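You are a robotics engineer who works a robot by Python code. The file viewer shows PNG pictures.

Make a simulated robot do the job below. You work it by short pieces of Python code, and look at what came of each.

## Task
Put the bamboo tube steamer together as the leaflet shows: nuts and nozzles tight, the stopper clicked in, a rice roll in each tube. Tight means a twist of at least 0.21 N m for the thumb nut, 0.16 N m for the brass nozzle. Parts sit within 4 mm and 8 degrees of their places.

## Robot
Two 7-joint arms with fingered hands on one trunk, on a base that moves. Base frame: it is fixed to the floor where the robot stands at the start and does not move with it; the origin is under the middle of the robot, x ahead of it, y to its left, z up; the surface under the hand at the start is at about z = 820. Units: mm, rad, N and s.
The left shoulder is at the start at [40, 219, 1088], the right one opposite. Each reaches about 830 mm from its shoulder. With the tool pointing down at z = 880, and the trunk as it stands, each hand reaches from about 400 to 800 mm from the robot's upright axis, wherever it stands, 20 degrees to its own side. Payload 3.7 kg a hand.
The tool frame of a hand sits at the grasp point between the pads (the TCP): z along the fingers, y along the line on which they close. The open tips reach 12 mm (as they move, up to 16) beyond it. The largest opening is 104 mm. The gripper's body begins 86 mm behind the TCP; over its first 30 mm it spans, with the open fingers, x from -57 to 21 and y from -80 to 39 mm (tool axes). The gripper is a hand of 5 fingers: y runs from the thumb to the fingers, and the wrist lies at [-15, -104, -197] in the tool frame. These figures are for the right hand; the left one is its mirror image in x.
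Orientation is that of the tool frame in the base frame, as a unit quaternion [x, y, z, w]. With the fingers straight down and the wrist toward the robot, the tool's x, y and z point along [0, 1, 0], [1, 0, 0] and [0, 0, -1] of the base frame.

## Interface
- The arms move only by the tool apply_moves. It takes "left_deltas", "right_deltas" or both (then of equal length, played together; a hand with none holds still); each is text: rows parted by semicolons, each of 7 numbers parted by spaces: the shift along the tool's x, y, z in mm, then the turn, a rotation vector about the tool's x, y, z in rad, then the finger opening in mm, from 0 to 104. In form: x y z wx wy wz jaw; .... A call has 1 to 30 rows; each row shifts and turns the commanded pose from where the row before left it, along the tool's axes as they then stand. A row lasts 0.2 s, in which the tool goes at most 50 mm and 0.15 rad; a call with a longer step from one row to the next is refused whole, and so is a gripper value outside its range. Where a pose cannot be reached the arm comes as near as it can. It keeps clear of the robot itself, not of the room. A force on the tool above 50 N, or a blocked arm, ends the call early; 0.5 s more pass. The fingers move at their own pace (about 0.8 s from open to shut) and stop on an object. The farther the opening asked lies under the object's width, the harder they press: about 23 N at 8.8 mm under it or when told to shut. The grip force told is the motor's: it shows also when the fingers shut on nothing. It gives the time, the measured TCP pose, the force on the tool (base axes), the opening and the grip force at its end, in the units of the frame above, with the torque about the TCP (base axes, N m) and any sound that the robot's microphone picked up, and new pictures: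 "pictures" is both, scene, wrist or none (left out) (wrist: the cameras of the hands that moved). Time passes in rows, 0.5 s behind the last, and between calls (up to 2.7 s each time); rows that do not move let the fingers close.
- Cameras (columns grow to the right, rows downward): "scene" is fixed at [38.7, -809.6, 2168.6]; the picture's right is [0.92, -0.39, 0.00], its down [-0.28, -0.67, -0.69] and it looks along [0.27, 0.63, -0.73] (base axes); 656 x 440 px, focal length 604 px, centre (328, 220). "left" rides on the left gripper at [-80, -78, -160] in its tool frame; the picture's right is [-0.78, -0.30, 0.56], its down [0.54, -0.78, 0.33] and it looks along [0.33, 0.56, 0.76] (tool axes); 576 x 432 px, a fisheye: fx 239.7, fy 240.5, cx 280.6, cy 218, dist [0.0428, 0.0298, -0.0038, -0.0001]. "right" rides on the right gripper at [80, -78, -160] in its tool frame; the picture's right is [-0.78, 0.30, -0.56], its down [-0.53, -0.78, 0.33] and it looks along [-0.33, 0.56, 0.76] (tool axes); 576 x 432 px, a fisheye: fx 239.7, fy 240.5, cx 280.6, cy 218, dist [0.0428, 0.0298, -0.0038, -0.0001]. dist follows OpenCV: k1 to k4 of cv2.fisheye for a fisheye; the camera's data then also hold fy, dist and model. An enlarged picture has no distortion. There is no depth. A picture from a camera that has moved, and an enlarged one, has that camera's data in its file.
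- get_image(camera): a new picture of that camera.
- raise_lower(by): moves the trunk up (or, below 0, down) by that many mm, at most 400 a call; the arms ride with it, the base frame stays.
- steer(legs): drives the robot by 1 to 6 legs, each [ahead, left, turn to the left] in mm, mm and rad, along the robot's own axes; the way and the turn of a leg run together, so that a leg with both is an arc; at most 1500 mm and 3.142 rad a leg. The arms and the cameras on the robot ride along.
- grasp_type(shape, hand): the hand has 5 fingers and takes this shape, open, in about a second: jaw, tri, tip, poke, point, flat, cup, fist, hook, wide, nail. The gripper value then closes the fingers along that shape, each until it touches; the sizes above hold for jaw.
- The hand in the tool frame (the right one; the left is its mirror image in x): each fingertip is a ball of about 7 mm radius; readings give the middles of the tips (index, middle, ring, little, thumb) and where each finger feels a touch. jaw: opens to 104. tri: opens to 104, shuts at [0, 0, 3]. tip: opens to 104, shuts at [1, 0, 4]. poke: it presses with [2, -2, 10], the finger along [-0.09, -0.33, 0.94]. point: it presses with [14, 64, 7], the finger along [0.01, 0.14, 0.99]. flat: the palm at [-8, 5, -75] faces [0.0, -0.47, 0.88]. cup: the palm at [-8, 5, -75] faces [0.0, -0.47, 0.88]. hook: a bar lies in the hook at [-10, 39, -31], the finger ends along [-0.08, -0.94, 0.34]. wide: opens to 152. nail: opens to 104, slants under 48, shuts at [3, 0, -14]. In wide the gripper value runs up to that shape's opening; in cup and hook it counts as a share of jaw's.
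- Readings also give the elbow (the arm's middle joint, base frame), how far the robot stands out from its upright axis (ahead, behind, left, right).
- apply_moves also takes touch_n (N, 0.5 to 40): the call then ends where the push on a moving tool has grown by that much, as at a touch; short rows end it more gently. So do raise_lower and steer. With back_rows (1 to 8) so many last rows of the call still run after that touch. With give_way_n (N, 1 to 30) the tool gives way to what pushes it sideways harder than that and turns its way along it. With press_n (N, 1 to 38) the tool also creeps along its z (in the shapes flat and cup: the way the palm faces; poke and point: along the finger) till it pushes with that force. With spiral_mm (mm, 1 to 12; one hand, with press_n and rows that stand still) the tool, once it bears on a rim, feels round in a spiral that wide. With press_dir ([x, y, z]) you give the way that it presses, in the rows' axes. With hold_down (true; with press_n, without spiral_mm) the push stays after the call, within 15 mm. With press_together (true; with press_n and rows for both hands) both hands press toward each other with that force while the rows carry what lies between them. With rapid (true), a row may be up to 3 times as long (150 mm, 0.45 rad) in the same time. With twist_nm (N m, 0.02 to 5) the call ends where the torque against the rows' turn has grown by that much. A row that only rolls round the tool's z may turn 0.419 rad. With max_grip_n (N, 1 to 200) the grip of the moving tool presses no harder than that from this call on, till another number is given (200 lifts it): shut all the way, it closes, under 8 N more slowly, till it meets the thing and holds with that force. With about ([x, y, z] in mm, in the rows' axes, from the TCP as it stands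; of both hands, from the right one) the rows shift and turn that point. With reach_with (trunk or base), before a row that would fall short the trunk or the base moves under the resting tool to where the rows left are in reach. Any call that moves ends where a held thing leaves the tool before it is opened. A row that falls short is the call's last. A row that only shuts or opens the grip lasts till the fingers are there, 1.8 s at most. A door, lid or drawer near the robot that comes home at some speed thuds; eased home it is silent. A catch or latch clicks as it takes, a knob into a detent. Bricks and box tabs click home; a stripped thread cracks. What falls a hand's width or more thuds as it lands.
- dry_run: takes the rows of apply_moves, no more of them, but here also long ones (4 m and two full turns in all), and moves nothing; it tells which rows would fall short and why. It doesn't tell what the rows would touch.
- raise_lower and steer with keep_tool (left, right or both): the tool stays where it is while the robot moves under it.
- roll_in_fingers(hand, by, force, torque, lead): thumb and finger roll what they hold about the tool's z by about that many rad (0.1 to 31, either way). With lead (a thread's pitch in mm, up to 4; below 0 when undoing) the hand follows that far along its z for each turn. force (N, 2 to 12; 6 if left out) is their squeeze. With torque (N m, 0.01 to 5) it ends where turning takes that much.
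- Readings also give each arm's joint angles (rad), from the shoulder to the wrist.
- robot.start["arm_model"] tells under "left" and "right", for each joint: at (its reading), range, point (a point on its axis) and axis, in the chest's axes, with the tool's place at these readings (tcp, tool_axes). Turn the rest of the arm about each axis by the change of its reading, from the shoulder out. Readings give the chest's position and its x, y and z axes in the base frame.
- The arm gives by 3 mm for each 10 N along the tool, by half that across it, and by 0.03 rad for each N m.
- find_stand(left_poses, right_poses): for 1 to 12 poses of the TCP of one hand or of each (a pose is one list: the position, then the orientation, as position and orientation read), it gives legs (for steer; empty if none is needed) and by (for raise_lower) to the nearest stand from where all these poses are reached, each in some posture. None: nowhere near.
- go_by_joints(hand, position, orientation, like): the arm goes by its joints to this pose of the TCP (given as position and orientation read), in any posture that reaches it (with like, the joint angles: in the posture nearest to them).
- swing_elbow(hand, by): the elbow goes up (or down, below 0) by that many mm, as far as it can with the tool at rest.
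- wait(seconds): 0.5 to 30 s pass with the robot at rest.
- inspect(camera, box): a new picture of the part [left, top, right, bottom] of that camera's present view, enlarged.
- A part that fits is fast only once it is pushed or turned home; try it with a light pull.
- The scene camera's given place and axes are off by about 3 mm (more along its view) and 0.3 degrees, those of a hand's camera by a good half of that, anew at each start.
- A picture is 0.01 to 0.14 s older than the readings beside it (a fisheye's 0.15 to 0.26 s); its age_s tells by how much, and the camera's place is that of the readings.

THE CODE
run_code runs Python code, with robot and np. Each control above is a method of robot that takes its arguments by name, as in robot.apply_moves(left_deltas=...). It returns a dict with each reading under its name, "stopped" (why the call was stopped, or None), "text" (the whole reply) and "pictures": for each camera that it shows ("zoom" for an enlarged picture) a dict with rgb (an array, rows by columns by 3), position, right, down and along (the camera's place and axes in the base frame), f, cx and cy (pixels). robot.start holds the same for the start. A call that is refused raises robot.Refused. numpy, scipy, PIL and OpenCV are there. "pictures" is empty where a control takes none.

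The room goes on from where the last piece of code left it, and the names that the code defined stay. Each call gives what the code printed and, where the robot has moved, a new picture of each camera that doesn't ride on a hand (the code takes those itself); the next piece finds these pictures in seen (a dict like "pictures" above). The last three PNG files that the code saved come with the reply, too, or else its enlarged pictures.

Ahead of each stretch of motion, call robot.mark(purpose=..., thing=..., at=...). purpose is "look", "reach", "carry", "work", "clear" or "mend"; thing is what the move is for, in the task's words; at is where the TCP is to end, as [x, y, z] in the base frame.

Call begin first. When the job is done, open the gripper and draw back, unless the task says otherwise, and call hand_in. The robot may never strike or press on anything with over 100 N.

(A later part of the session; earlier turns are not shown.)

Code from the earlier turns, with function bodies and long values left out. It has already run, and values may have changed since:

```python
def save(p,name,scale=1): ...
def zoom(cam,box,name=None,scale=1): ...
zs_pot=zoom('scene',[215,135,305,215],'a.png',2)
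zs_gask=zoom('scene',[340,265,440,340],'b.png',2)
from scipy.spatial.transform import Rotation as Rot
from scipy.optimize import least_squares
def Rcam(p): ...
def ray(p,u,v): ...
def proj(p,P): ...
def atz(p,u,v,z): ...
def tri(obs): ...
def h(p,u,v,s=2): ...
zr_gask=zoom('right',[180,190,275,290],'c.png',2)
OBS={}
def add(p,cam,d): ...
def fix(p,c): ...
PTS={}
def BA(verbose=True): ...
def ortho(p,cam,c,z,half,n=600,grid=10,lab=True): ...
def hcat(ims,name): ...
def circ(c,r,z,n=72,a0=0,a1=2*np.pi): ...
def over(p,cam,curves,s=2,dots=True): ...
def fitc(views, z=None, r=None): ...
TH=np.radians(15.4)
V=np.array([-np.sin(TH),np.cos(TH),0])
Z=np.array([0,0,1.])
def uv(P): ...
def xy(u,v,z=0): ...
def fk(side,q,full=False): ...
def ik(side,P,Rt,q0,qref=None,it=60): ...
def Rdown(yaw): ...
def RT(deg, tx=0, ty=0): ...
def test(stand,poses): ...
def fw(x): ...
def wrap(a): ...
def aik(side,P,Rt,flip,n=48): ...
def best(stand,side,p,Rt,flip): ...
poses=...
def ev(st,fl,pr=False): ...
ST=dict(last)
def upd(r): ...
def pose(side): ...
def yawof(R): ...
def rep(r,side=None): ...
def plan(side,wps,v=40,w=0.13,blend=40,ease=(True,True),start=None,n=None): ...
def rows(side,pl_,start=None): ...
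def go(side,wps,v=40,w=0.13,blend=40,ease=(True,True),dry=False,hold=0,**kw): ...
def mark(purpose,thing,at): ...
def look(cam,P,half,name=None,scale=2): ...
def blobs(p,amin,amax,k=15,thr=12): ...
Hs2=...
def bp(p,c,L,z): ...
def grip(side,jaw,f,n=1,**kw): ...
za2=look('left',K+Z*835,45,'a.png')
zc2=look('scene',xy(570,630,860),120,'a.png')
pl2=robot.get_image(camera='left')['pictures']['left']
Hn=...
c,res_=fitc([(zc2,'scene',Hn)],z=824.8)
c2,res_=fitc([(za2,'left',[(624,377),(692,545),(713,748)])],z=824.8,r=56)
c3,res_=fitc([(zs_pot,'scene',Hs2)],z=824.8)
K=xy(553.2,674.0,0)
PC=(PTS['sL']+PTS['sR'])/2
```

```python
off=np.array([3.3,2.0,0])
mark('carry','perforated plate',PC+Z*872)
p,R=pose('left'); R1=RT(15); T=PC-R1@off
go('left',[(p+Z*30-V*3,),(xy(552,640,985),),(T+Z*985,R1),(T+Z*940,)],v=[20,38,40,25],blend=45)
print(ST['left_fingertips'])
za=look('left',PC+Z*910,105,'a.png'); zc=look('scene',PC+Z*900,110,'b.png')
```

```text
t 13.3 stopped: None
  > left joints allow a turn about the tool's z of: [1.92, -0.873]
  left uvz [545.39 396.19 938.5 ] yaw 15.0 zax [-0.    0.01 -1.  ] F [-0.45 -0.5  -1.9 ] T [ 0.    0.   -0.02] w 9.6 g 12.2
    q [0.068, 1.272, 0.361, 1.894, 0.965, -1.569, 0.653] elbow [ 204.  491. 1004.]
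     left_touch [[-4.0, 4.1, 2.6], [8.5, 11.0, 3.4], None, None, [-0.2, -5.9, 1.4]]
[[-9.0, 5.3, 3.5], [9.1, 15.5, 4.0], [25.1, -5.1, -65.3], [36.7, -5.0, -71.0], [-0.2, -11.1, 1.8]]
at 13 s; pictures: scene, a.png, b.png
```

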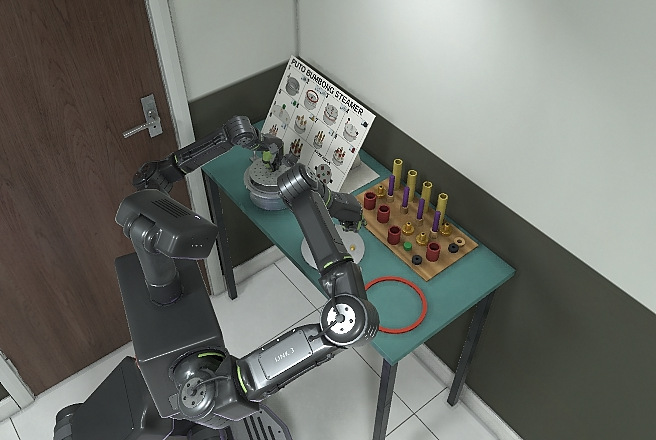

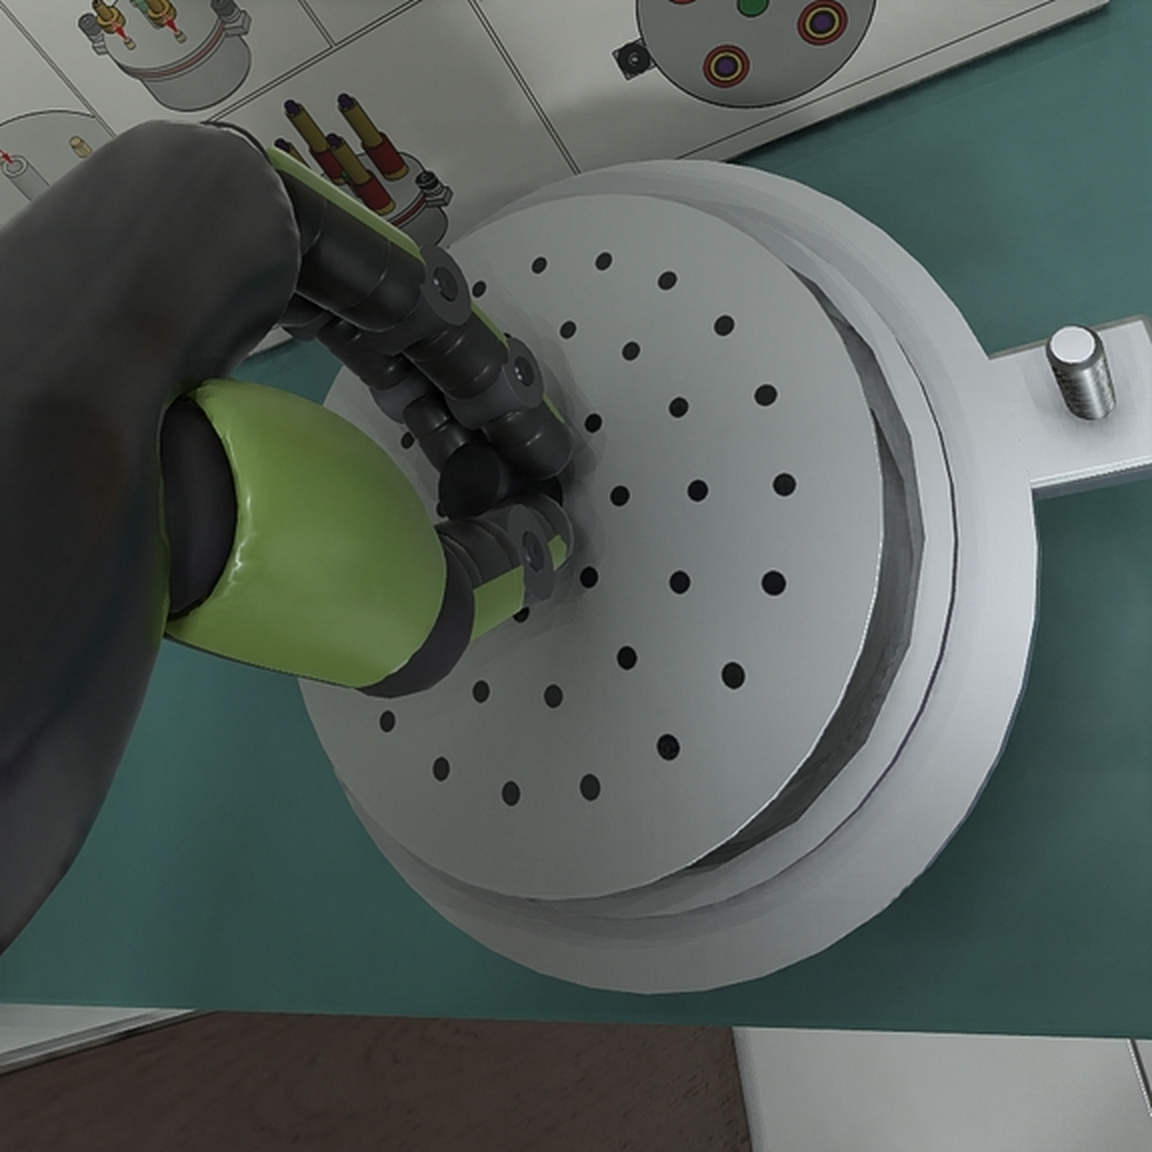

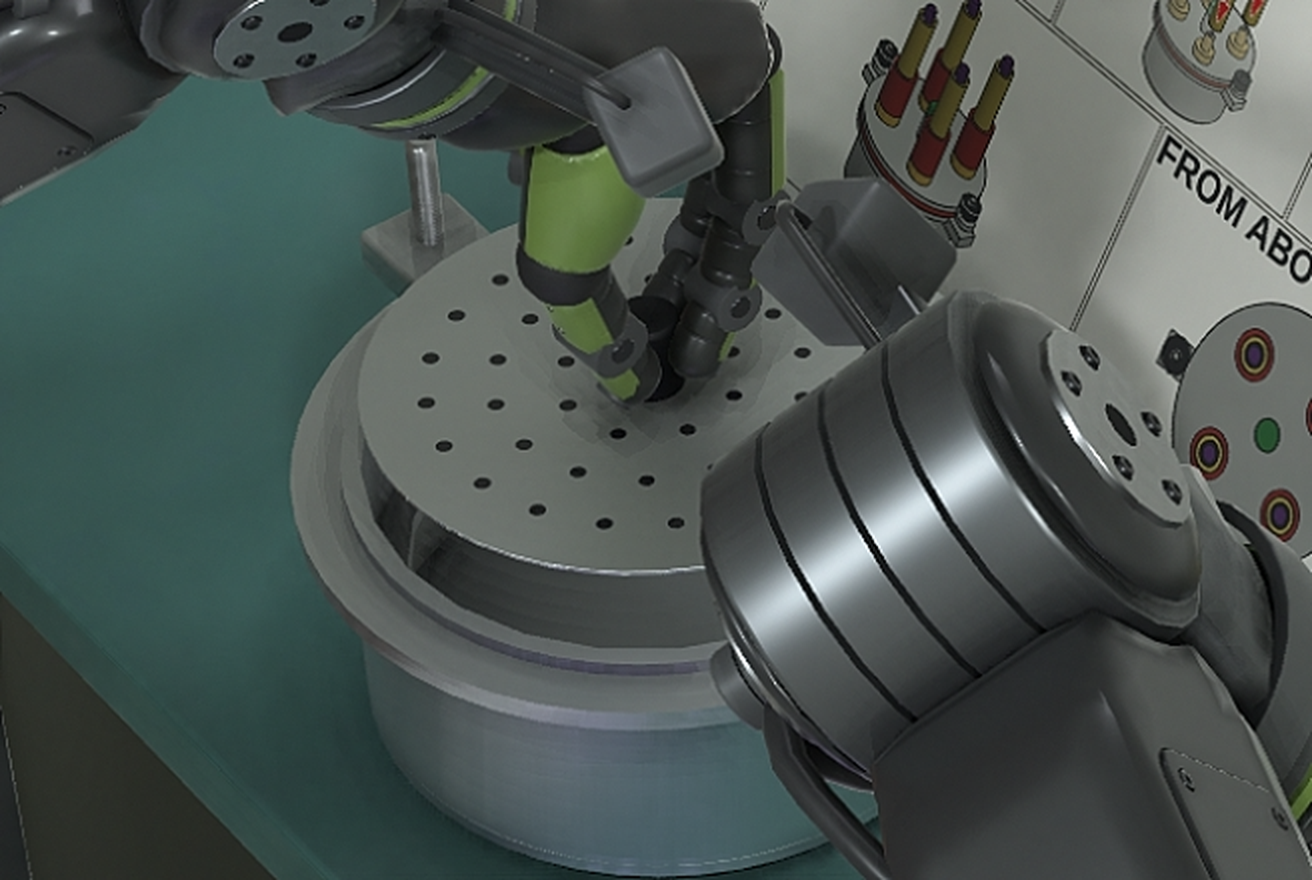

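```python
def fitc3(views,r,c0):
    rs=[ray(fix(p,c),*h(p,u,v)[1:]) for p,c,L in views for u,v in L]
    O=np.array([a for a,b in rs]);D=np.array([b for a,b in rs])
    def f(x):
        n_=np.array([x[3],x[4],1.]); P=O+D*(((x[:3]-O)@n_)/(D@n_))[:,None]; return np.linalg.norm(P-x[:3],axis=1)-r
    s=least_squares(f,np.r_[c0,0,0]); return s.x[:3],np.array([s.x[3],s.x[4],1.]),s.fun.round(1)
c,n_,res_=fitc3([(za,'left',[(479,289),(539,265),(604,261),(668,280),(724,325),(765,395),(784,484),(773,583),(733,675),(668,747),(590,787),(511,793),(441,769),(387,721),(407,440)]),(zc,'scene',[(500,280),(456,315),(431,358),(426,402),(444,446),(482,483),(537,510),(604,523),(676,523),(802,352),(773,314)])],56,PC+Z*924)
print('plate',uv(c),uv(n_),res_)
add(za,'left',dict(sR=(1074,344))); OBS['sR']=[o for o in OBS['sR'] if o[0]!='right']
add(pl2,'left',dict(sL=(948,473)))
_=BA(False); print(uv(PTS['sL']),uv(PTS['sR']),np.linalg.norm(PTS['sL']-PTS['sR']))
c4,res_=fitc([(za,'left',[(680,159),(580,173),(820,197),(925,270),(1037,560),(1020,700),(960,830),(865,925),(760,977),(650,993),(540,970),(440,900),(370,820)]),(zc,'scene',[(291,470),(320,378),(380,313),(325,575),(400,645),(500,690),(620,710)])]); print('flange',uv(c4[:2]),c4[2:],res_)
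c5,res_=fitc([(za,'left',[(924,538),(913,440),(872,348),(812,277),(909,644),(866,743),(795,820),(712,865)]),(zc,'scene',[(360,470),(380,535),(425,585),(490,622),(570,645),(660,648)])]); print('inner',uv(c5[:2]),c5[2:],res_)
c,n_,res_=fitc3([(za,'left',[(479,289),(539,265),(604,261),(668,280),(724,325),(765,395),(784,484),(773,583),(733,675),(668,747),(590,787),(511,793),(441,769),(387,721),(407,440)]),(zc,'scene',[(500,280),(456,315),(431,358),(426,402),(444,446),(482,483),(537,510),(604,523),(676,523),(802,352),(773,314)])],56,PC+Z*924)
print('plate',uv(c),uv(n_),res_)
```

```text
plate [542.83 399.94 918.71] [0.14 0.05 1.  ] [  9.2   7.    4.3   2.    0.1  -0.8  -0.6  -0.3  -0.1  -0.2  -0.8  -1.6  -1.8  -1.2  -9.6   6.1   2.8   0.2  -0.4  -0.1   0.7   1.   -0.2  -1.6 -12.3  -7.3]
cal [[-1.9  -0.76  4.43 -4.11 -1.   -5.58]
 [ 0.33  0.34 -0.85 -3.3   0.86 -2.61]
 [ 0.31  2.58  1.84 -0.46  1.4  -4.36]] cost 59.223624779673074
[546.04 507.28 929.07] [544.41 295.59 929.09] 211.6945354677165
flange [544.93 399.88] [ 91.73 896.44] [-0.  -0.  -1.   0.1  0.3  0.7  1.   0.6  0.2 -0.  -0.5 -2.5 -2.7  1.5  2.   1.6  0.3 -0.4 -0.6 -0.3]
inner [545.98 401.53] [ 75.74 899.72] [ 0.2  0.3 -0.1 -0.1  0.2  0.4 -0.1 -1.  -0.1  0.3  0.4  0.2  0.2 -0.8]
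plate [542.93 400.28 918.33] [0.14 0.05 1.  ] [  9.1   7.    4.3   1.9   0.1  -0.8  -0.7  -0.4  -0.1  -0.2  -0.8  -1.4  -1.6  -1.   -9.5   5.9   2.6   0.1  -0.5  -0.2   0.6   0.9  -0.1  -1.4 -12.1  -7.3]
at 13 s; pictures: none, as the robot has not moved
```

```python
La=[(479,289),(539,265),(604,261),(668,280),(724,325),(765,395),(784,484),(773,583),(733,675),(668,747),(590,787),(511,793),(441,769),(387,721)]
Lc=[(500,280),(456,315),(431,358),(426,402),(444,446),(482,483),(537,510),(604,523),(676,523)]
for vs in ([(za,'left',La),(zc,'scene',Lc)],[(za,'left',La)]):
    c,n_,res_=fitc3(vs,56,PC+Z*924); print('plate',uv(c),uv(n_),res_)
```

```text
plate [544.24 400.61 922.02] [0.04 0.03 1.  ] [-0.3 -0.2 -0.1  0.1  0.   0.   0.2  0.3  0.3  0.2 -0.1 -0.5 -0.8 -1.1  0.6  0.5  0.1  0.2  0.2  0.3  0.2 -0.4 -0.6]
plate [544.48 400.78 920.58] [0.03 0.03 1.  ] [-0.  -0.  -0.   0.1  0.  -0.1  0.  -0.   0.1  0.1 -0.  -0.1  0.   0. ]
at 13 s; pictures: none, as the robot has not moved
```

```python
p,R=pose('left'); T=p+xy(1.1,0.7,0); T[2]=0
go('left',[(T+Z*925,),(T+Z*865,)],v=8,blend=8,ease=(False,False),touch_n=2.5)
za=look('left',PC+Z*880,105,'a.png'); zc=look('scene',PC+Z*890,110,'b.png')
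```

```text
t 16.4 stopped: stopped in row 9 (left hand): the force on the tool changed by as much as was asked; the commanded pose now lies on the row's line, as far along as the tool got
  > left joints allow a turn about the tool's z of: [2.094, -0.873]
  > stopped in row 9 (left hand): the force on the tool changed by as much as was asked; the commanded pose now lies on the row's line, as far along as the tool got
  left uvz [547.09 398.21 884.2 ] yaw 15.0 zax [-0.    0.01 -1.  ] F [ 0.45  0.5  -0.6 ] T [-0.04 -0.03 -0.01] w 9.7 g 11.9
    q [-0.028, 1.164, 0.368, 1.894, 0.853, -1.487, 0.63] elbow [191. 481. 969.]
     left_touch [[-3.9, 3.1, 2.5], [7.0, 10.6, 3.5], None, None, [2.4, -5.8, 1.8]]
at 16 s; pictures: scene, a.png, b.png
```

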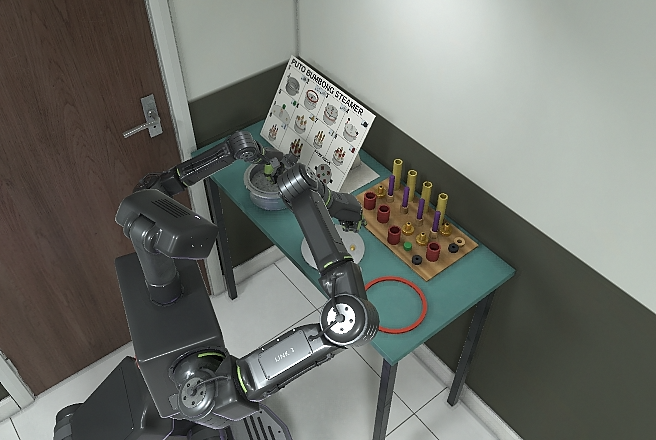

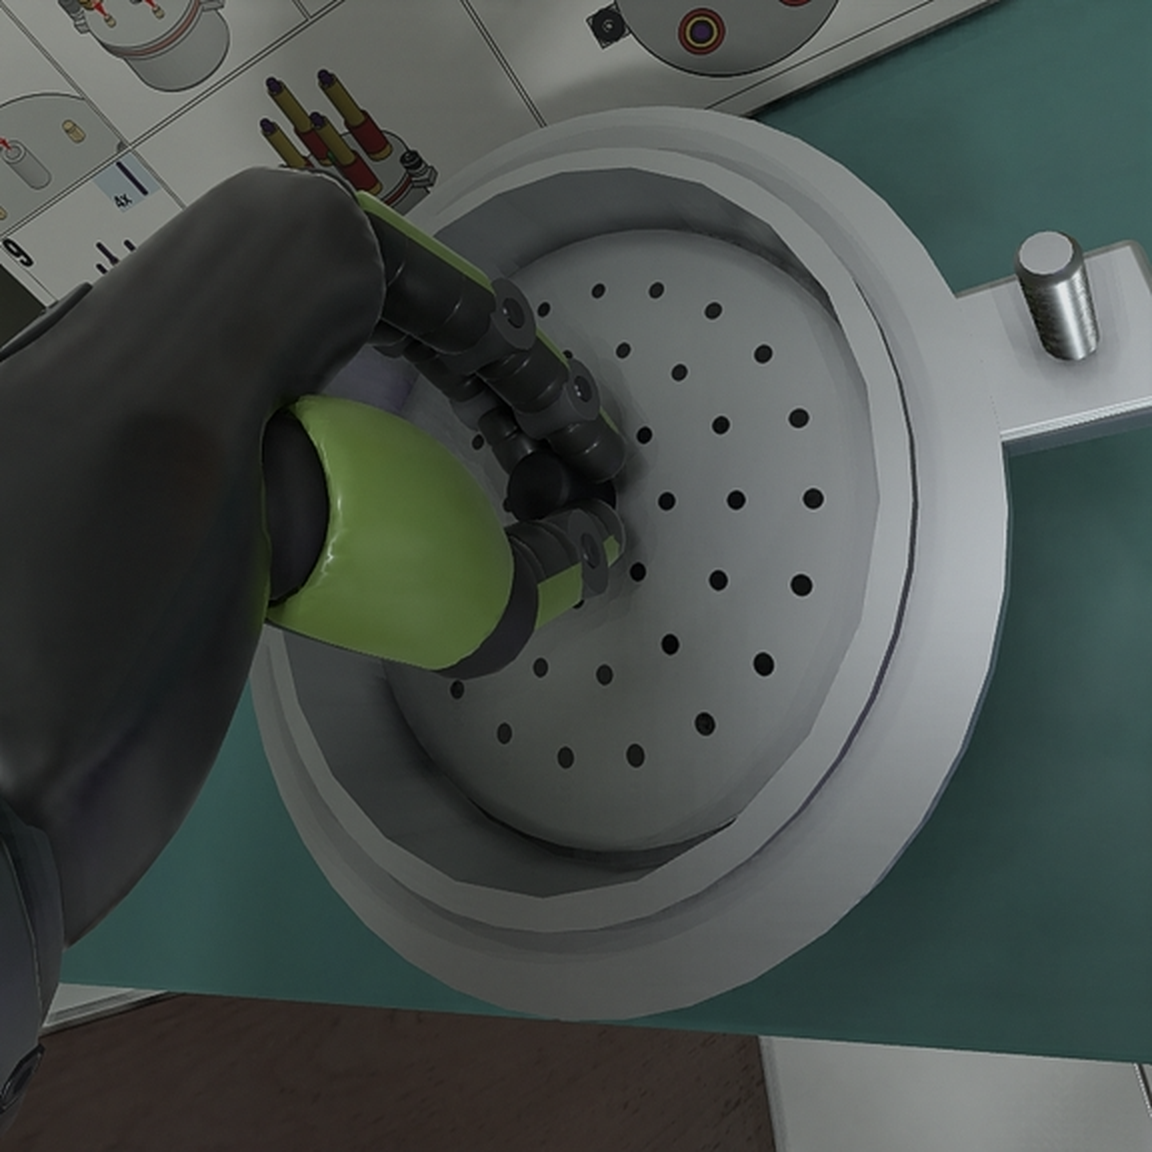

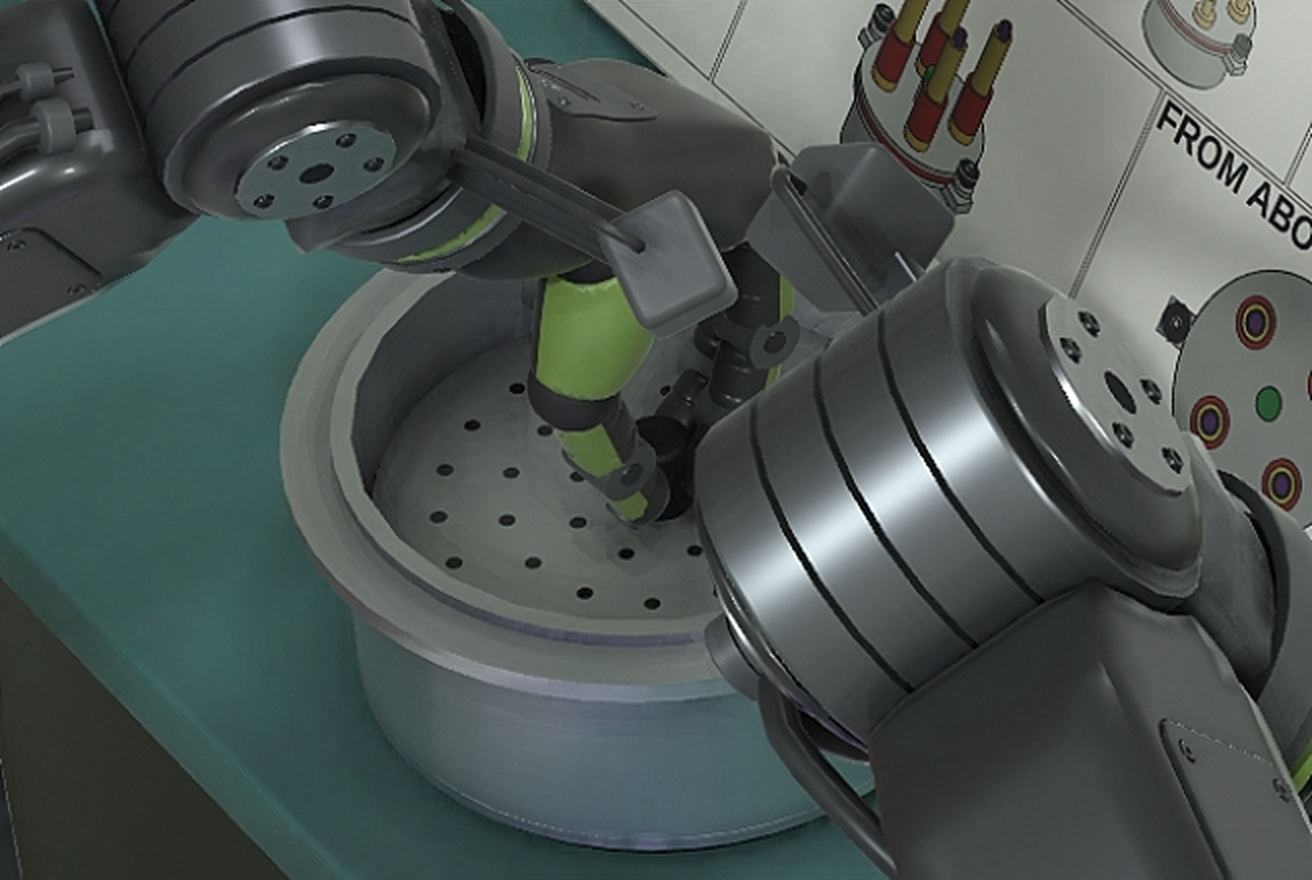

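```python
add(za,'left',dict(sR=(1046,253)))
p,R=pose('left')
mark('clear','perforated plate',p+Z*130)
grip('left',36,12)
r=robot.raise_lower(by=130); rep(r); print(r['chest position'],r['trunk travel left (down, up)'])
za=look('left',PC+Z*880,130,'a.png'); zc=look('scene',PC+Z*890,110,'b.png'); zd=zoom('scene',[100,70,200,170],'c.png',2)
```

```text
t 18.6 stopped: None
  > left joints allow a turn about the tool's z of: [2.094, -0.873]
  left uvz [547.01 396.78 884.  ] yaw 15.0 zax [-0.    0.01 -1.  ] F [ 0.32  0.02 -0.2 ] T [-0.02  0.01  0.02] w 37.9 g 0.0
    q [-0.031, 1.162, 0.372, 1.894, 0.853, -1.487, 0.628] elbow [191. 481. 969.]
     left_mean force [-0.12, 0.03, -0.1]
    tips [[-8.5, 25.0, 3.0], [8.3, 25.1, 4.5], [25.4, -6.6, -55.2], [34.8, -7.8, -61.7], [-0.1, -25.5, 3.5]]
t 20.8 stopped: None
  left uvz [ 547.06  396.98 1014.7 ] yaw 15.0 zax [-0.    0.01 -1.  ] F [-0.72  0.41  0.2 ] T [0.   0.   0.01] w 37.9 g 0.0
    q [-0.033, 1.164, 0.375, 1.897, 0.855, -1.489, 0.63] elbow [ 190.  481. 1096.]
  right uvz [ 419.89  -75.62 1275.2 ] yaw -15.4 zax [-0. -0. -1.] F [ 0.85  0.08 -0.6 ] T [ 0.02 -0.04 -0.01] w 103.7 g 0.1
    q [2.091, 0.18, -1.297, 1.628, -1.684, 1.827, -1.724] elbow [ 232. -329. 1377.]
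[1.8, 1.8, 1216.5] [-455.0, 17.0]
at 21 s; pictures: scene, a.png, b.png, c.png
```

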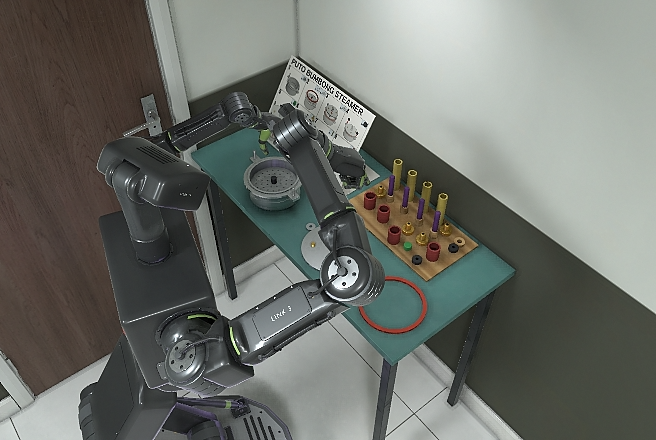

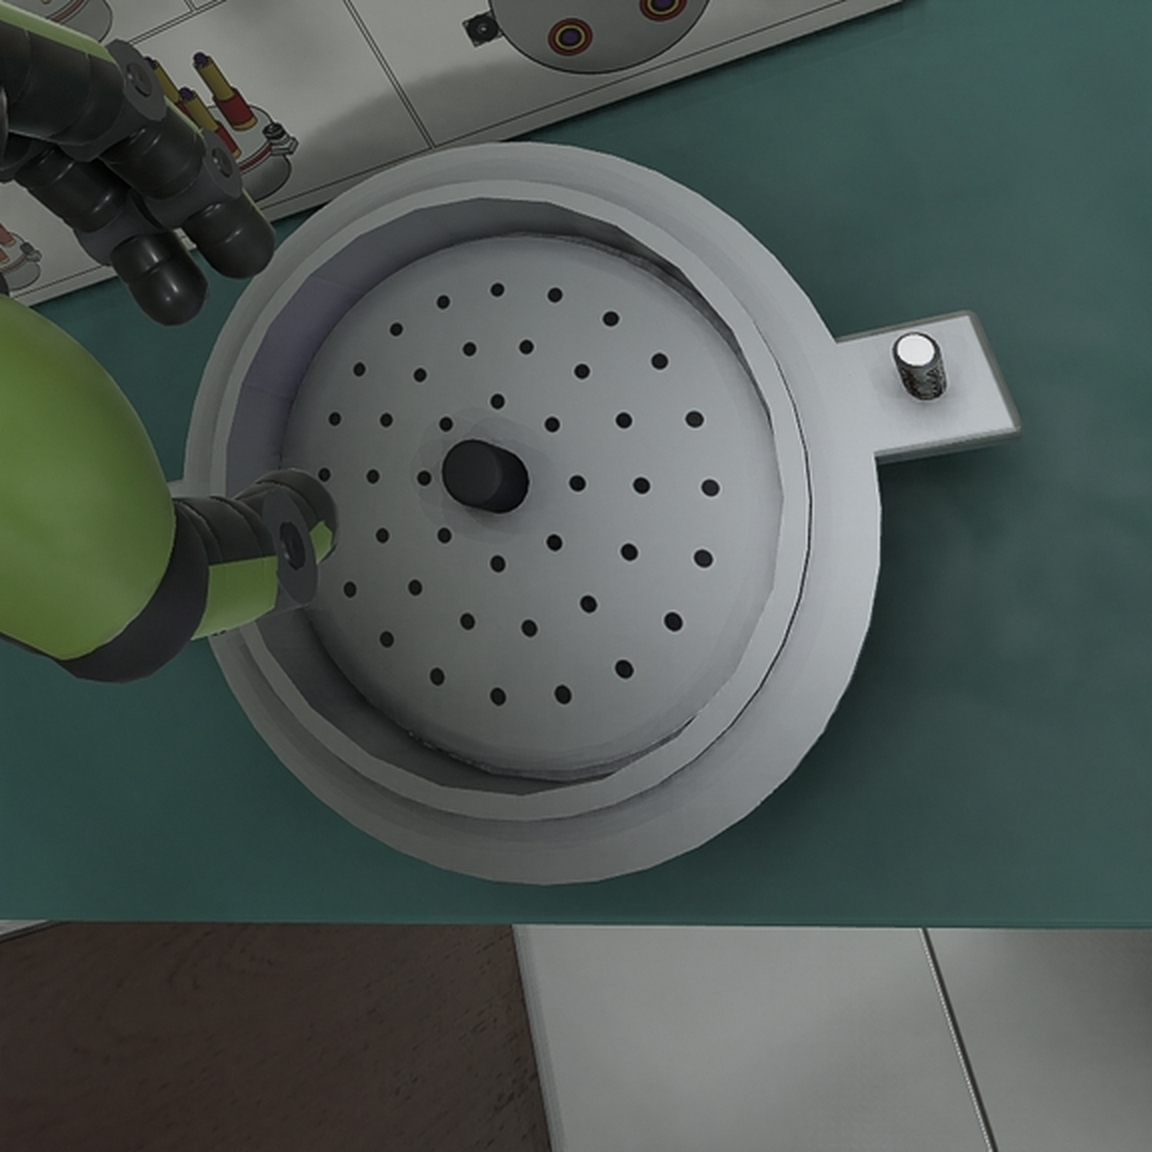

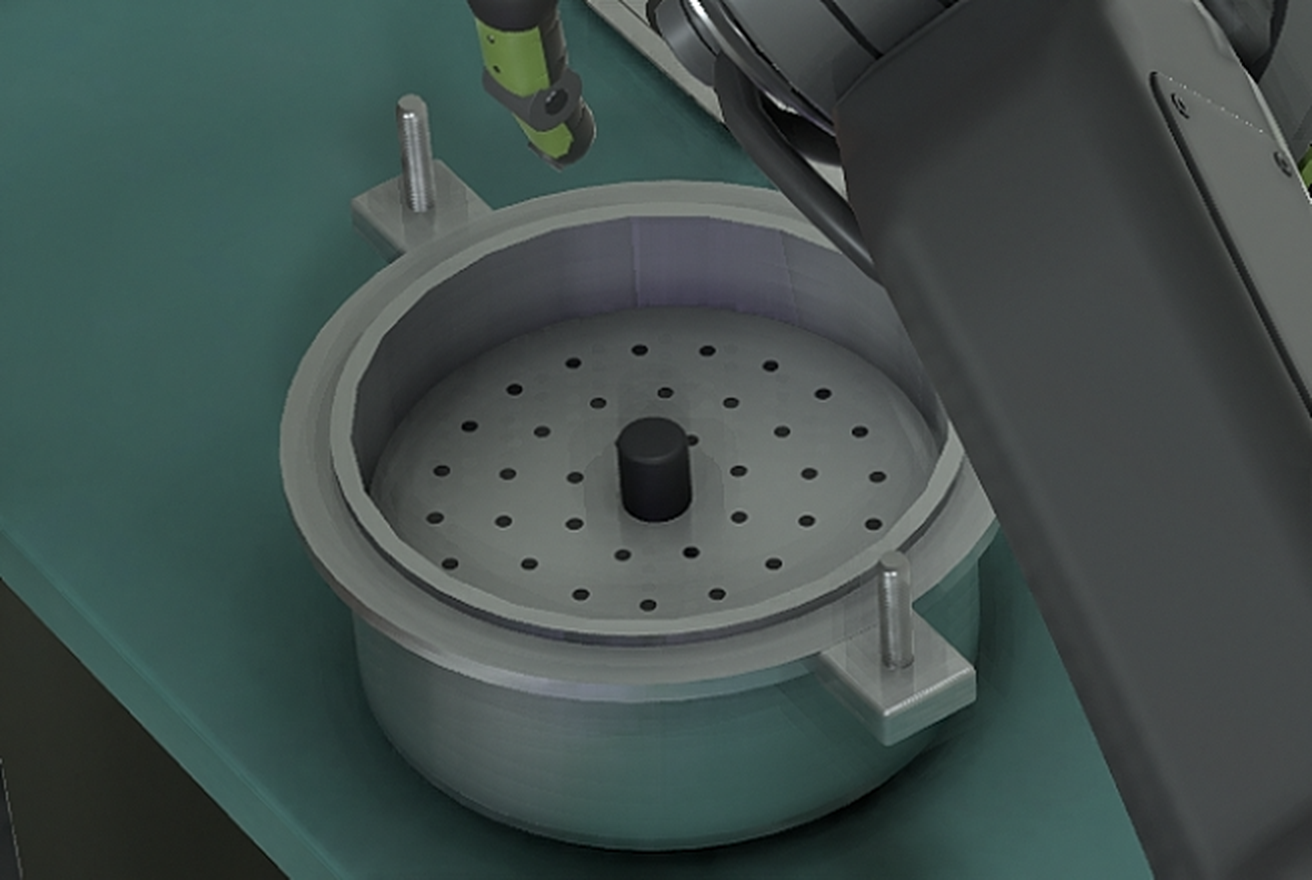

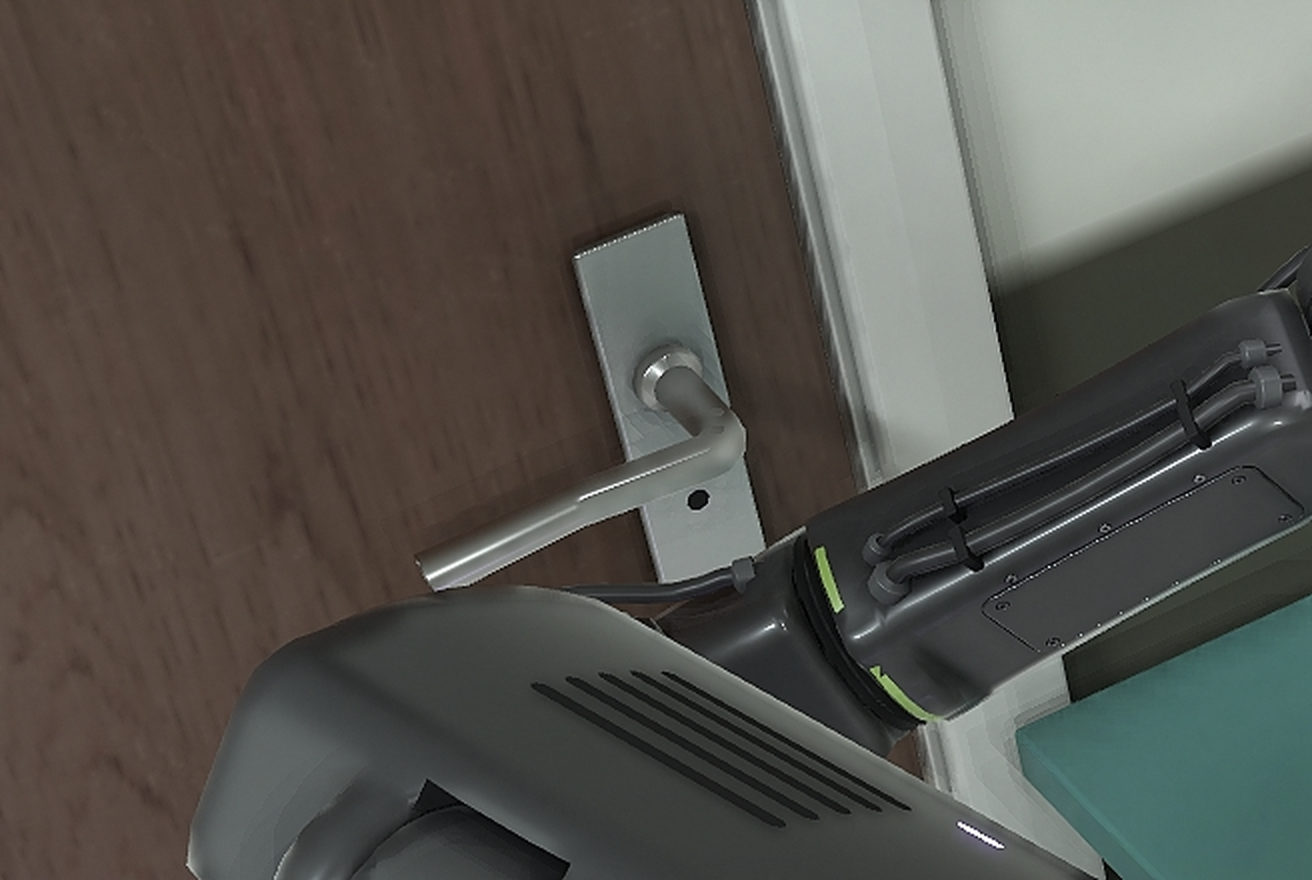

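```python
add(za,'left',dict(sR=(915,349))); add(zc,'scene',dict(sR=(893,561),sL=(411,103)))
La=[(498,290),(555,295),(611,319),(659,361),(694,419),(711,488),(703,558),(673,621),(624,669),(563,694),(498,696),(437,677),(387,639),(350,589),(324,474),(335,419),(359,369),(396,329),(443,302)]
Lc=[(640,350),(707,351),(770,366),(823,393),(860,432),(877,477),(873,524),(717,594),(648,604),(581,594),(450,563),(435,517),(441,471),(469,426),(514,389),(573,363)]
_=BA(False); print(uv(PTS['sL']),uv(PTS['sR']),np.linalg.norm(PTS['sL']-PTS['sR']))
c,n_,res_=fitc3([(za,'left',La),(zc,'scene',Lc)],56,PC+Z*868); print('plate',uv(c),uv(n_).round(3),res_)
def atv(p,c,u,v,vv):
    o,d=ray(fix(p,c),*h(p,u,v)[1:]); return o+d*(vv-o@V)/(d@V)
# wall from the wainscot line (z=1003)
print('wall',uv(atz(fix(zd,'scene'),*h(zd,1150,225)[1:],1003)))
hb=atv(zd,'scene',670,378,752); print('handle base',uv(hb),'elbow',uv(atz(fix(zd,'scene'),*h(zd,722,445)[1:],hb[2])),'end',uv(atz(fix(zd,'scene'),*h(zd,425,572)[1:],hb[2])))
for st in [(205,240,0,1216),(210,215,5,1216),(205,195,8,1216)]:
    print(st); o=ev(st,True); print({p[0]:round(x,2) for p,x in zip(poses,o)})
    for pk,yw in [((530,600,1030),-25),((530,590,1015),-35),((560,590,1015),-35)]:
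        print(pk,yw,best(st,'left',pk,RT(yw),False))
```

```text
cal [[-1.31 -1.2   5.14 -4.1  -1.13 -6.77]
 [ 0.48  0.46 -0.62 -3.32 -0.42 -3.38]
 [ 0.32  2.17  1.95  0.43  1.55 -4.81]] cost 64.14343884396717
[546.28 507.35 929.05] [544.85 295.45 929.04] 211.90349350190837
plate [544.71 399.58 879.92] [0.08 0.12 1.  ] [-1.5 -1.7 -1.3 -0.4  0.6  1.7  1.7  1.2  0.3 -1.1 -2.3 -2.6 -2.7 -1.7  0.8  1.1  1.3  0.5 -0.6  1.5  0.8 -0.8 -2.1 -2.6 -0.9  3.1 -2.1 -1.2 -3.3  5.3  1.1
 -1.1 -1.4 -0.2  1. ]
wall [ 530.53  757.65 1003.  ]
handle base [ 336.94  752.   1024.76] elbow [ 333.63  706.01 1024.76] end [ 221.82  704.14 1024.76]
(205, 240, 0, 1216)
{'gask': np.float64(0.7), 'gaskon': np.float64(0.35), 'lid': np.float64(0.13), 'lidon': np.float64(0.34), 'A': np.float64(0.6), 'B': np.float64(0.58), 'sL': np.float64(0.15), 'sR': np.float64(0.37), 'stop': np.float64(0.35), 'N2': np.float64(0.58), 'N3': np.float64(0.57), 'N4': np.float64(0.38), 'N4up': np.float64(0.39), 'T1': np.float64(0.52), 'T4': np.float64(0.6), 'T1up': np.float64(0.55), 'far': np.float64(0.32), 'farlow': np.float64(0.32), 'nearR': np.float64(0.47), 'nearRl': np.float64(0.43), 'N1': np.float64(0.33), 'N1up': np.float64(0.39), 'N1on': np.float64(0.39), 'N1onb': np.float64(0.34)}
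(530, 600, 1030) -25 (np.float64(0.19718535251768676), array([ 2.69,  0.2 ,  2.34,  2.32, -1.66, -0.8 , -2.54]), array([ 392.11,  532.59, 1487.92]))
(530, 590, 1015) -35 (np.float64(0.23836070329361592), array([ 2.53,  0.14,  2.32,  2.27, -1.67, -0.98, -2.65]), array([ 433.72,  515.14, 1465.35]))
(560, 590, 1015) -35 (np.float64(0.31301393727176796), array([ 2.34, -0.02,  2.25,  2.19, -1.55, -1.2 , -2.57]), array([ 480.62,  464.73, 1429.18]))
(210, 215, 5, 1216)
{'gask': np.float64(0.59), 'gaskon': np.float64(0.37), 'lid': np.float64(0.03), 'lidon': np.float64(0.34), 'A': np.float64(0.72), 'B': np.float64(0.56), 'sL': np.float64(0.16), 'sR': np.float64(0.36), 'stop': np.float64(0.28), 'N2': np.float64(0.54), 'N3': np.float64(0.52), 'N4': np.float64(0.4), 'N4up': np.float64(0.3), 'T1': np.float64(0.6), 'T4': np.float64(0.71), 'T1up': np.float64(0.62), 'far': np.float64(0.34), 'farlow': np.float64(0.34), 'nearR': np.float64(0.48), 'nearRl': np.float64(0.43), 'N1': np.float64(0.29), 'N1up': np.float64(0.35), 'N1on': np.float64(0.46), 'N1onb': np.float64(0.4)}
(530, 600, 1030) -25 (np.float64(0.29419241581776), array([ 2.4 , -0.04,  2.23,  2.22, -1.55, -1.17, -2.5 ]), array([ 453.34,  458.18, 1441.96]))
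(530, 590, 1015) -35 (np.float64(0.31336133672935196), array([ 2.34, -0.02,  2.25,  2.18, -1.6 , -1.23, -2.62]), array([ 465.92,  463.84, 1428.  ]))
(560, 590, 1015) -35 (np.float64(0.2960113552397324), array([ 2.24, -0.11,  2.22,  2.09, -1.53, -1.32, -2.52]), array([ 487.64,  439.47, 1403.11]))
(205, 195, 8, 1216)
{'gask': np.float64(0.53), 'gaskon': np.float64(0.38), 'lid': np.float64(-0.01), 'lidon': np.float64(0.34), 'A': np.float64(0.76), 'B': np.float64(0.55), 'sL': np.float64(0.15), 'sR': np.float64(0.4), 'stop': np.float64(0.25), 'N2': np.float64(0.52), 'N3': np.float64(0.5), 'N4': np.float64(0.38), 'N4up': np.float64(0.28), 'T1': np.float64(0.6), 'T4': np.float64(0.72), 'T1up': np.float64(0.62), 'far': np.float64(0.33), 'farlow': np.float64(0.33), 'nearR': np.float64(0.5), 'nearRl': np.float64(0.44), 'N1': np.float64(0.26), 'N1up': np.float64(0.32), 'N1on': np.float64(0.55), 'N1onb': np.float64(0.47)}
(530, 600, 1030) -25 (np.float64(0.3029649793029279), array([ 2.37, -0.04,  2.26,  2.12, -1.58, -1.17, -2.45]), array([ 441.99,  450.73, 1435.11]))
(530, 590, 1015) -35 (np.float64(0.30948623997964614), array([ 2.23, -0.09,  2.21,  2.08, -1.56, -1.35, -2.56]), array([ 471.69,  438.36, 1400.94]))
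(560, 590, 1015) -35 (np.float64(0.29625933132432586), array([ 2.21, -0.11,  2.24,  1.99, -1.55, -1.32, -2.47]), array([ 475.08,  434.13, 1396.58]))
at 21 s; pictures: none, as the robot has not moved
```

```python
for vs in ([(za,'left',La)],[(zc,'scene',Lc)]):
    c,res_=fitc(vs,z=867.5); print(uv(c[:2]),c[2],res_)
    c,n_,res_=fitc3(vs,56,PC+Z*867); print('plate',uv(c),uv(n_).round(3),res_)
def asif(st,p,R):
    su,sv,hd=st; Rc=Rot.from_euler('z',TH+np.radians(hd)).as_matrix(); x,y,a=ST['robot x, y, heading']; Rn=Rot.from_euler('z',a).as_matrix()
    return Rn@Rc.T@(xy(*p)-xy(su,sv,0))+np.array([x,y,0]),Rn@Rc.T@R
def dry(side,wps,short=True):
    rw=rows(side,[(np.array(w[0]),w[1],40) for w in wps]); t=robot.dry_run(**{side+'_deltas':';'.join(rw)})['text']
    print('   ',' | '.join(l for l in t.split('\n') if 'fingertips' not in l))
SS=(205,205,6)
for n_,L in dict(gask=[((474,351,1000),35),((474,351,890),35)],lid=[((547,108,1000),35),((547,108,845),35)],lid60=[((547,108,1000),60),((547,108,845),60)],sL=[((546,400,1000),45),((546,507,1000),58),((546,507,925),58)],near=[((505,360,1140),40),((505,360,925),40)],far=[((587,442,1140),45),((587,442,925),45)],N4=[((848,-52,1000),30),((848,-52,855),30)],T1=[((857,180,1060),10),((857,180,925),10)]).items():
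    print(n_); dry('right',[asif(SS,p,RT(y)) for p,y in L])
```

```text
[546.46 402.07] 56.06568598378214 [-0.1 -0.  -0.  -0.1 -0.1  0.2 -0.  -0.   0.1 -0.  -0.1  0.1 -0.1 -0.1  0.1 -0.1  0.2  0.1  0. ]
plate [546.39 402.   867.65] [-0.01 -0.    1.  ] [-0.1  0.   0.  -0.  -0.1  0.2 -0.  -0.1  0.  -0.1 -0.1  0.2 -0.  -0.   0.  -0.2  0.1  0.1 -0. ]
[550.93 411.1 ] 51.76188730525809 [-3.2 -2.9 -1.8  0.2  2.2  4.5  6.7 -5.5 -5.5 -6.2  7.   4.9  2.8  0.6 -1.2 -2.6]
plate [541.88 396.26 884.15] [0.08 0.13 1.  ] [ 1.6  1.2 -0.4 -1.7 -2.2 -0.3  3.8 -1.2 -0.5 -3.   4.8  0.3 -2.  -2.1 -0.6  0.9]
gask
    every row is in reach
lid
    right hand would fall short: row 1, 2 (row 1: joint 4 at its end (1 is at the shoulder); short by 61.0 mm and 0.087 rad; another posture of the arm reaches the last pose; with reach_with the robot looks for a place from which the rows are in reach)
lid60
    every row is in reach
sL
    every row is in reach
near
    every row is in reach
far
    every row is in reach
N4
    right hand would fall short: row 1, 2 (row 1: joint 7 at its end (1 is at the shoulder); short by 38.0 mm and 0.035 rad; another posture of the arm reaches the last pose; with reach_with the robot looks for a place from which the rows are in reach)
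T1
    every row is in reach
at 21 s; pictures: scene
```

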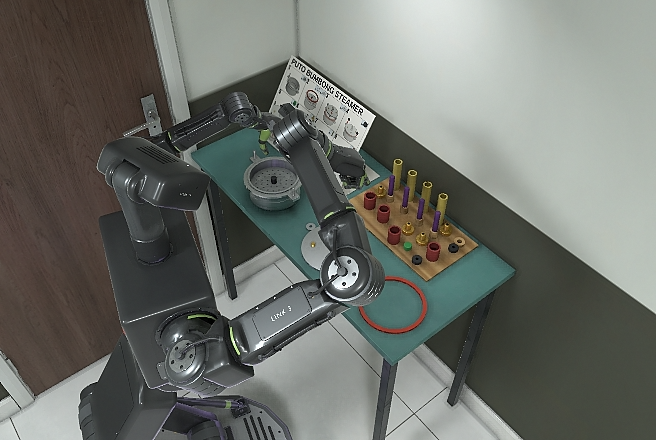

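```python
o=ev((205,205,6,1216),False,True)
def chest():
    return np.array(ST['chest position']),np.array(ST['chest axes']).T
zg=look('right',xy(549,-146,826),115,'a.png')
Gi=[(609,168),(523,191),(447,230),(385,282),(703,167),(796,184),(880,220),(950,271),(1003,335),(1036,407),(1045,487),(1030,565),(993,635),(933,691),(858,731),(768,752),(670,751),(580,735)]
Gr=[(502,162),(410,191),(329,245),(263,322),(222,415),(210,524),(229,637),(276,742),(350,833),(445,900),(552,938),(660,943),(760,921),(845,876),(910,808),(955,726),(976,635),(977,541),(955,448),(913,361),(852,287),(778,224),(693,181),(600,160)]
c,res_=fitc([(zs_gask,'scene',Gi),(zr_gask,'right',Gr)]); print('gasket',uv(c[:2]),c[2:],res_); GC=np.r_[c[:2],0]
Rg=RT(10); Pg=GC-Rg[:,1]*87.3
C,Rc=chest(); q0=np.array(ST['right_joint angles'])
Q,M,El=aik('right',Rc.T@(Pg+Z*930-C),Rc.T@Rg,False)
for i in np.where(M>0.2)[0]:
    q=Q[i]; T=np.array([Rc@fk('right',q0+(q-q0)*s)[0]+C for s in np.linspace(0,1,21)]); a,b=T[0],T[-1]; d=np.linalg.norm(np.cross(T-a,(b-a)/np.linalg.norm(b-a)),axis=1)
    print(q,round(M[i],2),(Rc@El[i]+C).round(),'dev',d.max().round(),'zmin',T[:,2].min().round())
```

```text
gask    [np.float64(0.55), np.float64(0.47), np.float64(0.35)] 45 [-0.6   0.56  0.78  1.95  1.36 -1.4  -1.05] [ 149.58 -204.44  992.74]
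gaskon  [np.float64(0.4)] 45 [ 1.55  0.03 -1.97  2.12  0.65 -1.24  1.68] [ 581.6    30.96 1201.78]
lid     [np.float64(0.15)] 30 [ 1.56  0.78 -2.37  2.36  0.18 -1.03  1.74] [ 523.18 -198.48 1199.62]
lidon   [np.float64(0.34)] 30 [ 1.16 -0.07 -1.55  1.78  0.55 -1.57  1.35] [ 550.5    59.79 1091.47]
A       [np.float64(0.49), np.float64(0.73)] 76 [ 1.13  1.13 -1.54  1.39  2.13 -0.88 -1.31] [ 434.75 -273.12 1150.93]
B       [np.float64(0.68), np.float64(0.24)] -50 [ 1.35  0.79 -1.82  1.33  0.82 -1.22  1.82] [ 517.92 -197.75 1159.47]
sL      [np.float64(0.0), np.float64(0.1), np.float64(0.14)] 65 [ 1.25 -0.26 -1.54  1.35  0.86 -1.08  0.65] [ 541.08  118.21 1120.79]
sR      [np.float64(0.39), np.float64(0.37)] 20 [ 1.86  0.01 -2.12  2.12  0.87 -1.22  2.12] [ 571.09   36.27 1295.14]
stop    [np.float64(0.61)] 0 [ 1.34  1.08 -1.88  1.91  0.55 -0.9   1.42] [ 455.84 -262.79 1171.04]
N2      [np.float64(0.53)] -55 [ 1.49  0.54 -1.99  1.53  0.96 -1.47  2.24] [ 560.09 -129.82 1184.63]
N3      [np.float64(0.52)] -60 [ 1.43  0.67 -1.9   1.51  0.91 -1.49  2.18] [ 541.39 -165.62 1173.29]
N4      [np.float64(0.53)] 30 [ 1.43  0.81 -1.91  1.11  1.84 -0.49 -0.24] [ 517.51 -202.48 1175.75]
N4up    [np.float64(0.64)] 30 [ 1.65  0.91 -1.81  1.27  1.73 -0.78 -0.1 ] [ 500.44 -226.44 1228.91]
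T1      [np.float64(0.58), np.float64(0.58)] 0 [ 1.56  0.31 -1.86  1.18  1.04 -0.99  1.24] [ 581.49  -55.42 1206.03]
T4      [np.float64(0.71), np.float64(0.65)] 0 [ 1.54  0.77 -1.83  1.36  1.07 -0.85  0.96] [ 528.29 -191.68 1204.71]
T1up    [np.float64(0.61), np.float64(0.6)] 0 [ 1.87  0.3  -1.96  1.21  1.36 -1.06  1.13] [ 570.41  -56.37 1299.02]
far     [np.float64(0.24), np.float64(0.32)] 50 [ 1.91 -0.08 -1.53  1.51  1.41 -1.18  0.93] [ 556.92   63.93 1322.29]
farlow  [np.float64(0.24), np.float64(0.33)] 50 [ 1.29 -0.08 -1.59  1.54  0.77 -1.16  0.97] [ 563.09   64.13 1128.9 ]
nearR   [np.float64(0.37), np.float64(0.51)] 45 [ 2.06  0.1  -1.54  2.    1.42 -1.24  1.34] [ 546.42    5.04 1366.6 ]
nearRl  [np.float64(0.32), np.float64(0.48)] 45 [ 1.29  0.09 -1.68  2.04  0.64 -1.41  1.34] [ 570.83   13.59 1126.56]
N1      [np.float64(0.28)] 15 [ 1.23 -0.12 -1.59  0.91  0.64 -1.21  1.4 ] [ 520.14  398.28 1112.6 ]
N1up    [np.float64(0.34)] 15 [ 1.48 -0.06 -1.52  1.1   0.83 -1.42  1.36] [ 537.61  418.86 1188.28]
N1on    [np.float64(0.51), np.float64(0.31), np.float64(0.2)] -60 [ 0.42  0.8  -0.34  2.    1.31 -1.44 -0.5 ] [ 307.15  658.1  1019.25]
N1onb   [np.float64(0.44), np.float64(0.26), np.float64(0.2)] -60 [ 0.51  0.63 -0.5   2.08  1.12 -1.48 -0.3 ] [344.32 618.35 997.23]
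gasket [ 551.08 -147.09] [ 82.21 827.79] [-0.  -0.7 -0.8  0.1 -0.   0.6  0.8  0.8  0.4  0.1 -0.5 -0.5  0.1  0.1  0.2 -0.  -0.5  0.2  0.1 -0.1 -0.2  0.   0.2 -0.  -0.2 -0.   0.2  0.2  0.2 -0.1  0.
  0.6  0.3  0.2 -0.3 -0.1 -0.3 -0.2 -0.7 -0.1  0.1 -0. ]
[ 1.9   0.36 -2.29  1.87  0.88 -0.68  1.52] 0.28 [ 332. -316. 1302.] dev 185.0 zmin 931.0
[ 1.81  0.42 -2.17  1.87  0.89 -0.76  1.41] 0.39 [ 332. -333. 1277.] dev 179.0 zmin 931.0
[ 1.72  0.47 -2.05  1.87  0.88 -0.85  1.32] 0.52 [ 330. -348. 1250.] dev 175.0 zmin 931.0
[ 1.61  0.51 -1.92  1.87  0.87 -0.93  1.23] 0.64 [ 327. -358. 1222.] dev 170.0 zmin 931.0
[ 1.5   0.54 -1.78  1.87  0.84 -1.01  1.14] 0.64 [ 322. -366. 1192.] dev 168.0 zmin 931.0
[ 1.38  0.55 -1.63  1.87  0.81 -1.09  1.06] 0.64 [ 316. -369. 1163.] dev 165.0 zmin 931.0
[ 1.26  0.55 -1.49  1.87  0.77 -1.17  0.97] 0.64 [ 309. -369. 1133.] dev 164.0 zmin 931.0
[ 1.14  0.54 -1.34  1.87  0.73 -1.24  0.89] 0.64 [ 300. -365. 1104.] dev 165.0 zmin 931.0
[ 1.03  0.51 -1.2   1.87  0.68 -1.31  0.8 ] 0.64 [ 290. -357. 1076.] dev 166.0 zmin 931.0
[ 0.93  0.46 -1.07  1.87  0.63 -1.38  0.71] 0.63 [ 280. -346. 1050.] dev 169.0 zmin 931.0
[ 0.83  0.41 -0.95  1.87  0.57 -1.44  0.62] 0.56 [ 269. -331. 1026.] dev 173.0 zmin 931.0
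[ 0.75  0.35 -0.84  1.87  0.51 -1.5   0.53] 0.51 [ 257. -314. 1004.] dev 178.0 zmin 931.0
[ 0.67  0.27 -0.73  1.87  0.44 -1.55  0.43] 0.46 [ 245. -293.  985.] dev 183.0 zmin 931.0
[ 0.61  0.2  -0.63  1.87  0.37 -1.59  0.33] 0.42 [ 233. -270.  969.] dev 187.0 zmin 930.0
[ 0.55  0.11 -0.54  1.87  0.29 -1.63  0.23] 0.38 [ 221. -245.  957.] dev 193.0 zmin 930.0
[ 0.5   0.02 -0.45  1.87  0.21 -1.65  0.12] 0.35 [ 209. -218.  948.] dev 199.0 zmin 930.0
[ 0.46 -0.07 -0.37  1.87  0.13 -1.67  0.01] 0.33 [ 198. -191.  943.] dev 206.0 zmin 930.0
[ 0.43 -0.17 -0.29  1.87  0.05 -1.68 -0.1 ] 0.24 [ 188. -162.  941.] dev 213.0 zmin 930.0
at 21 s; pictures: a.png
```

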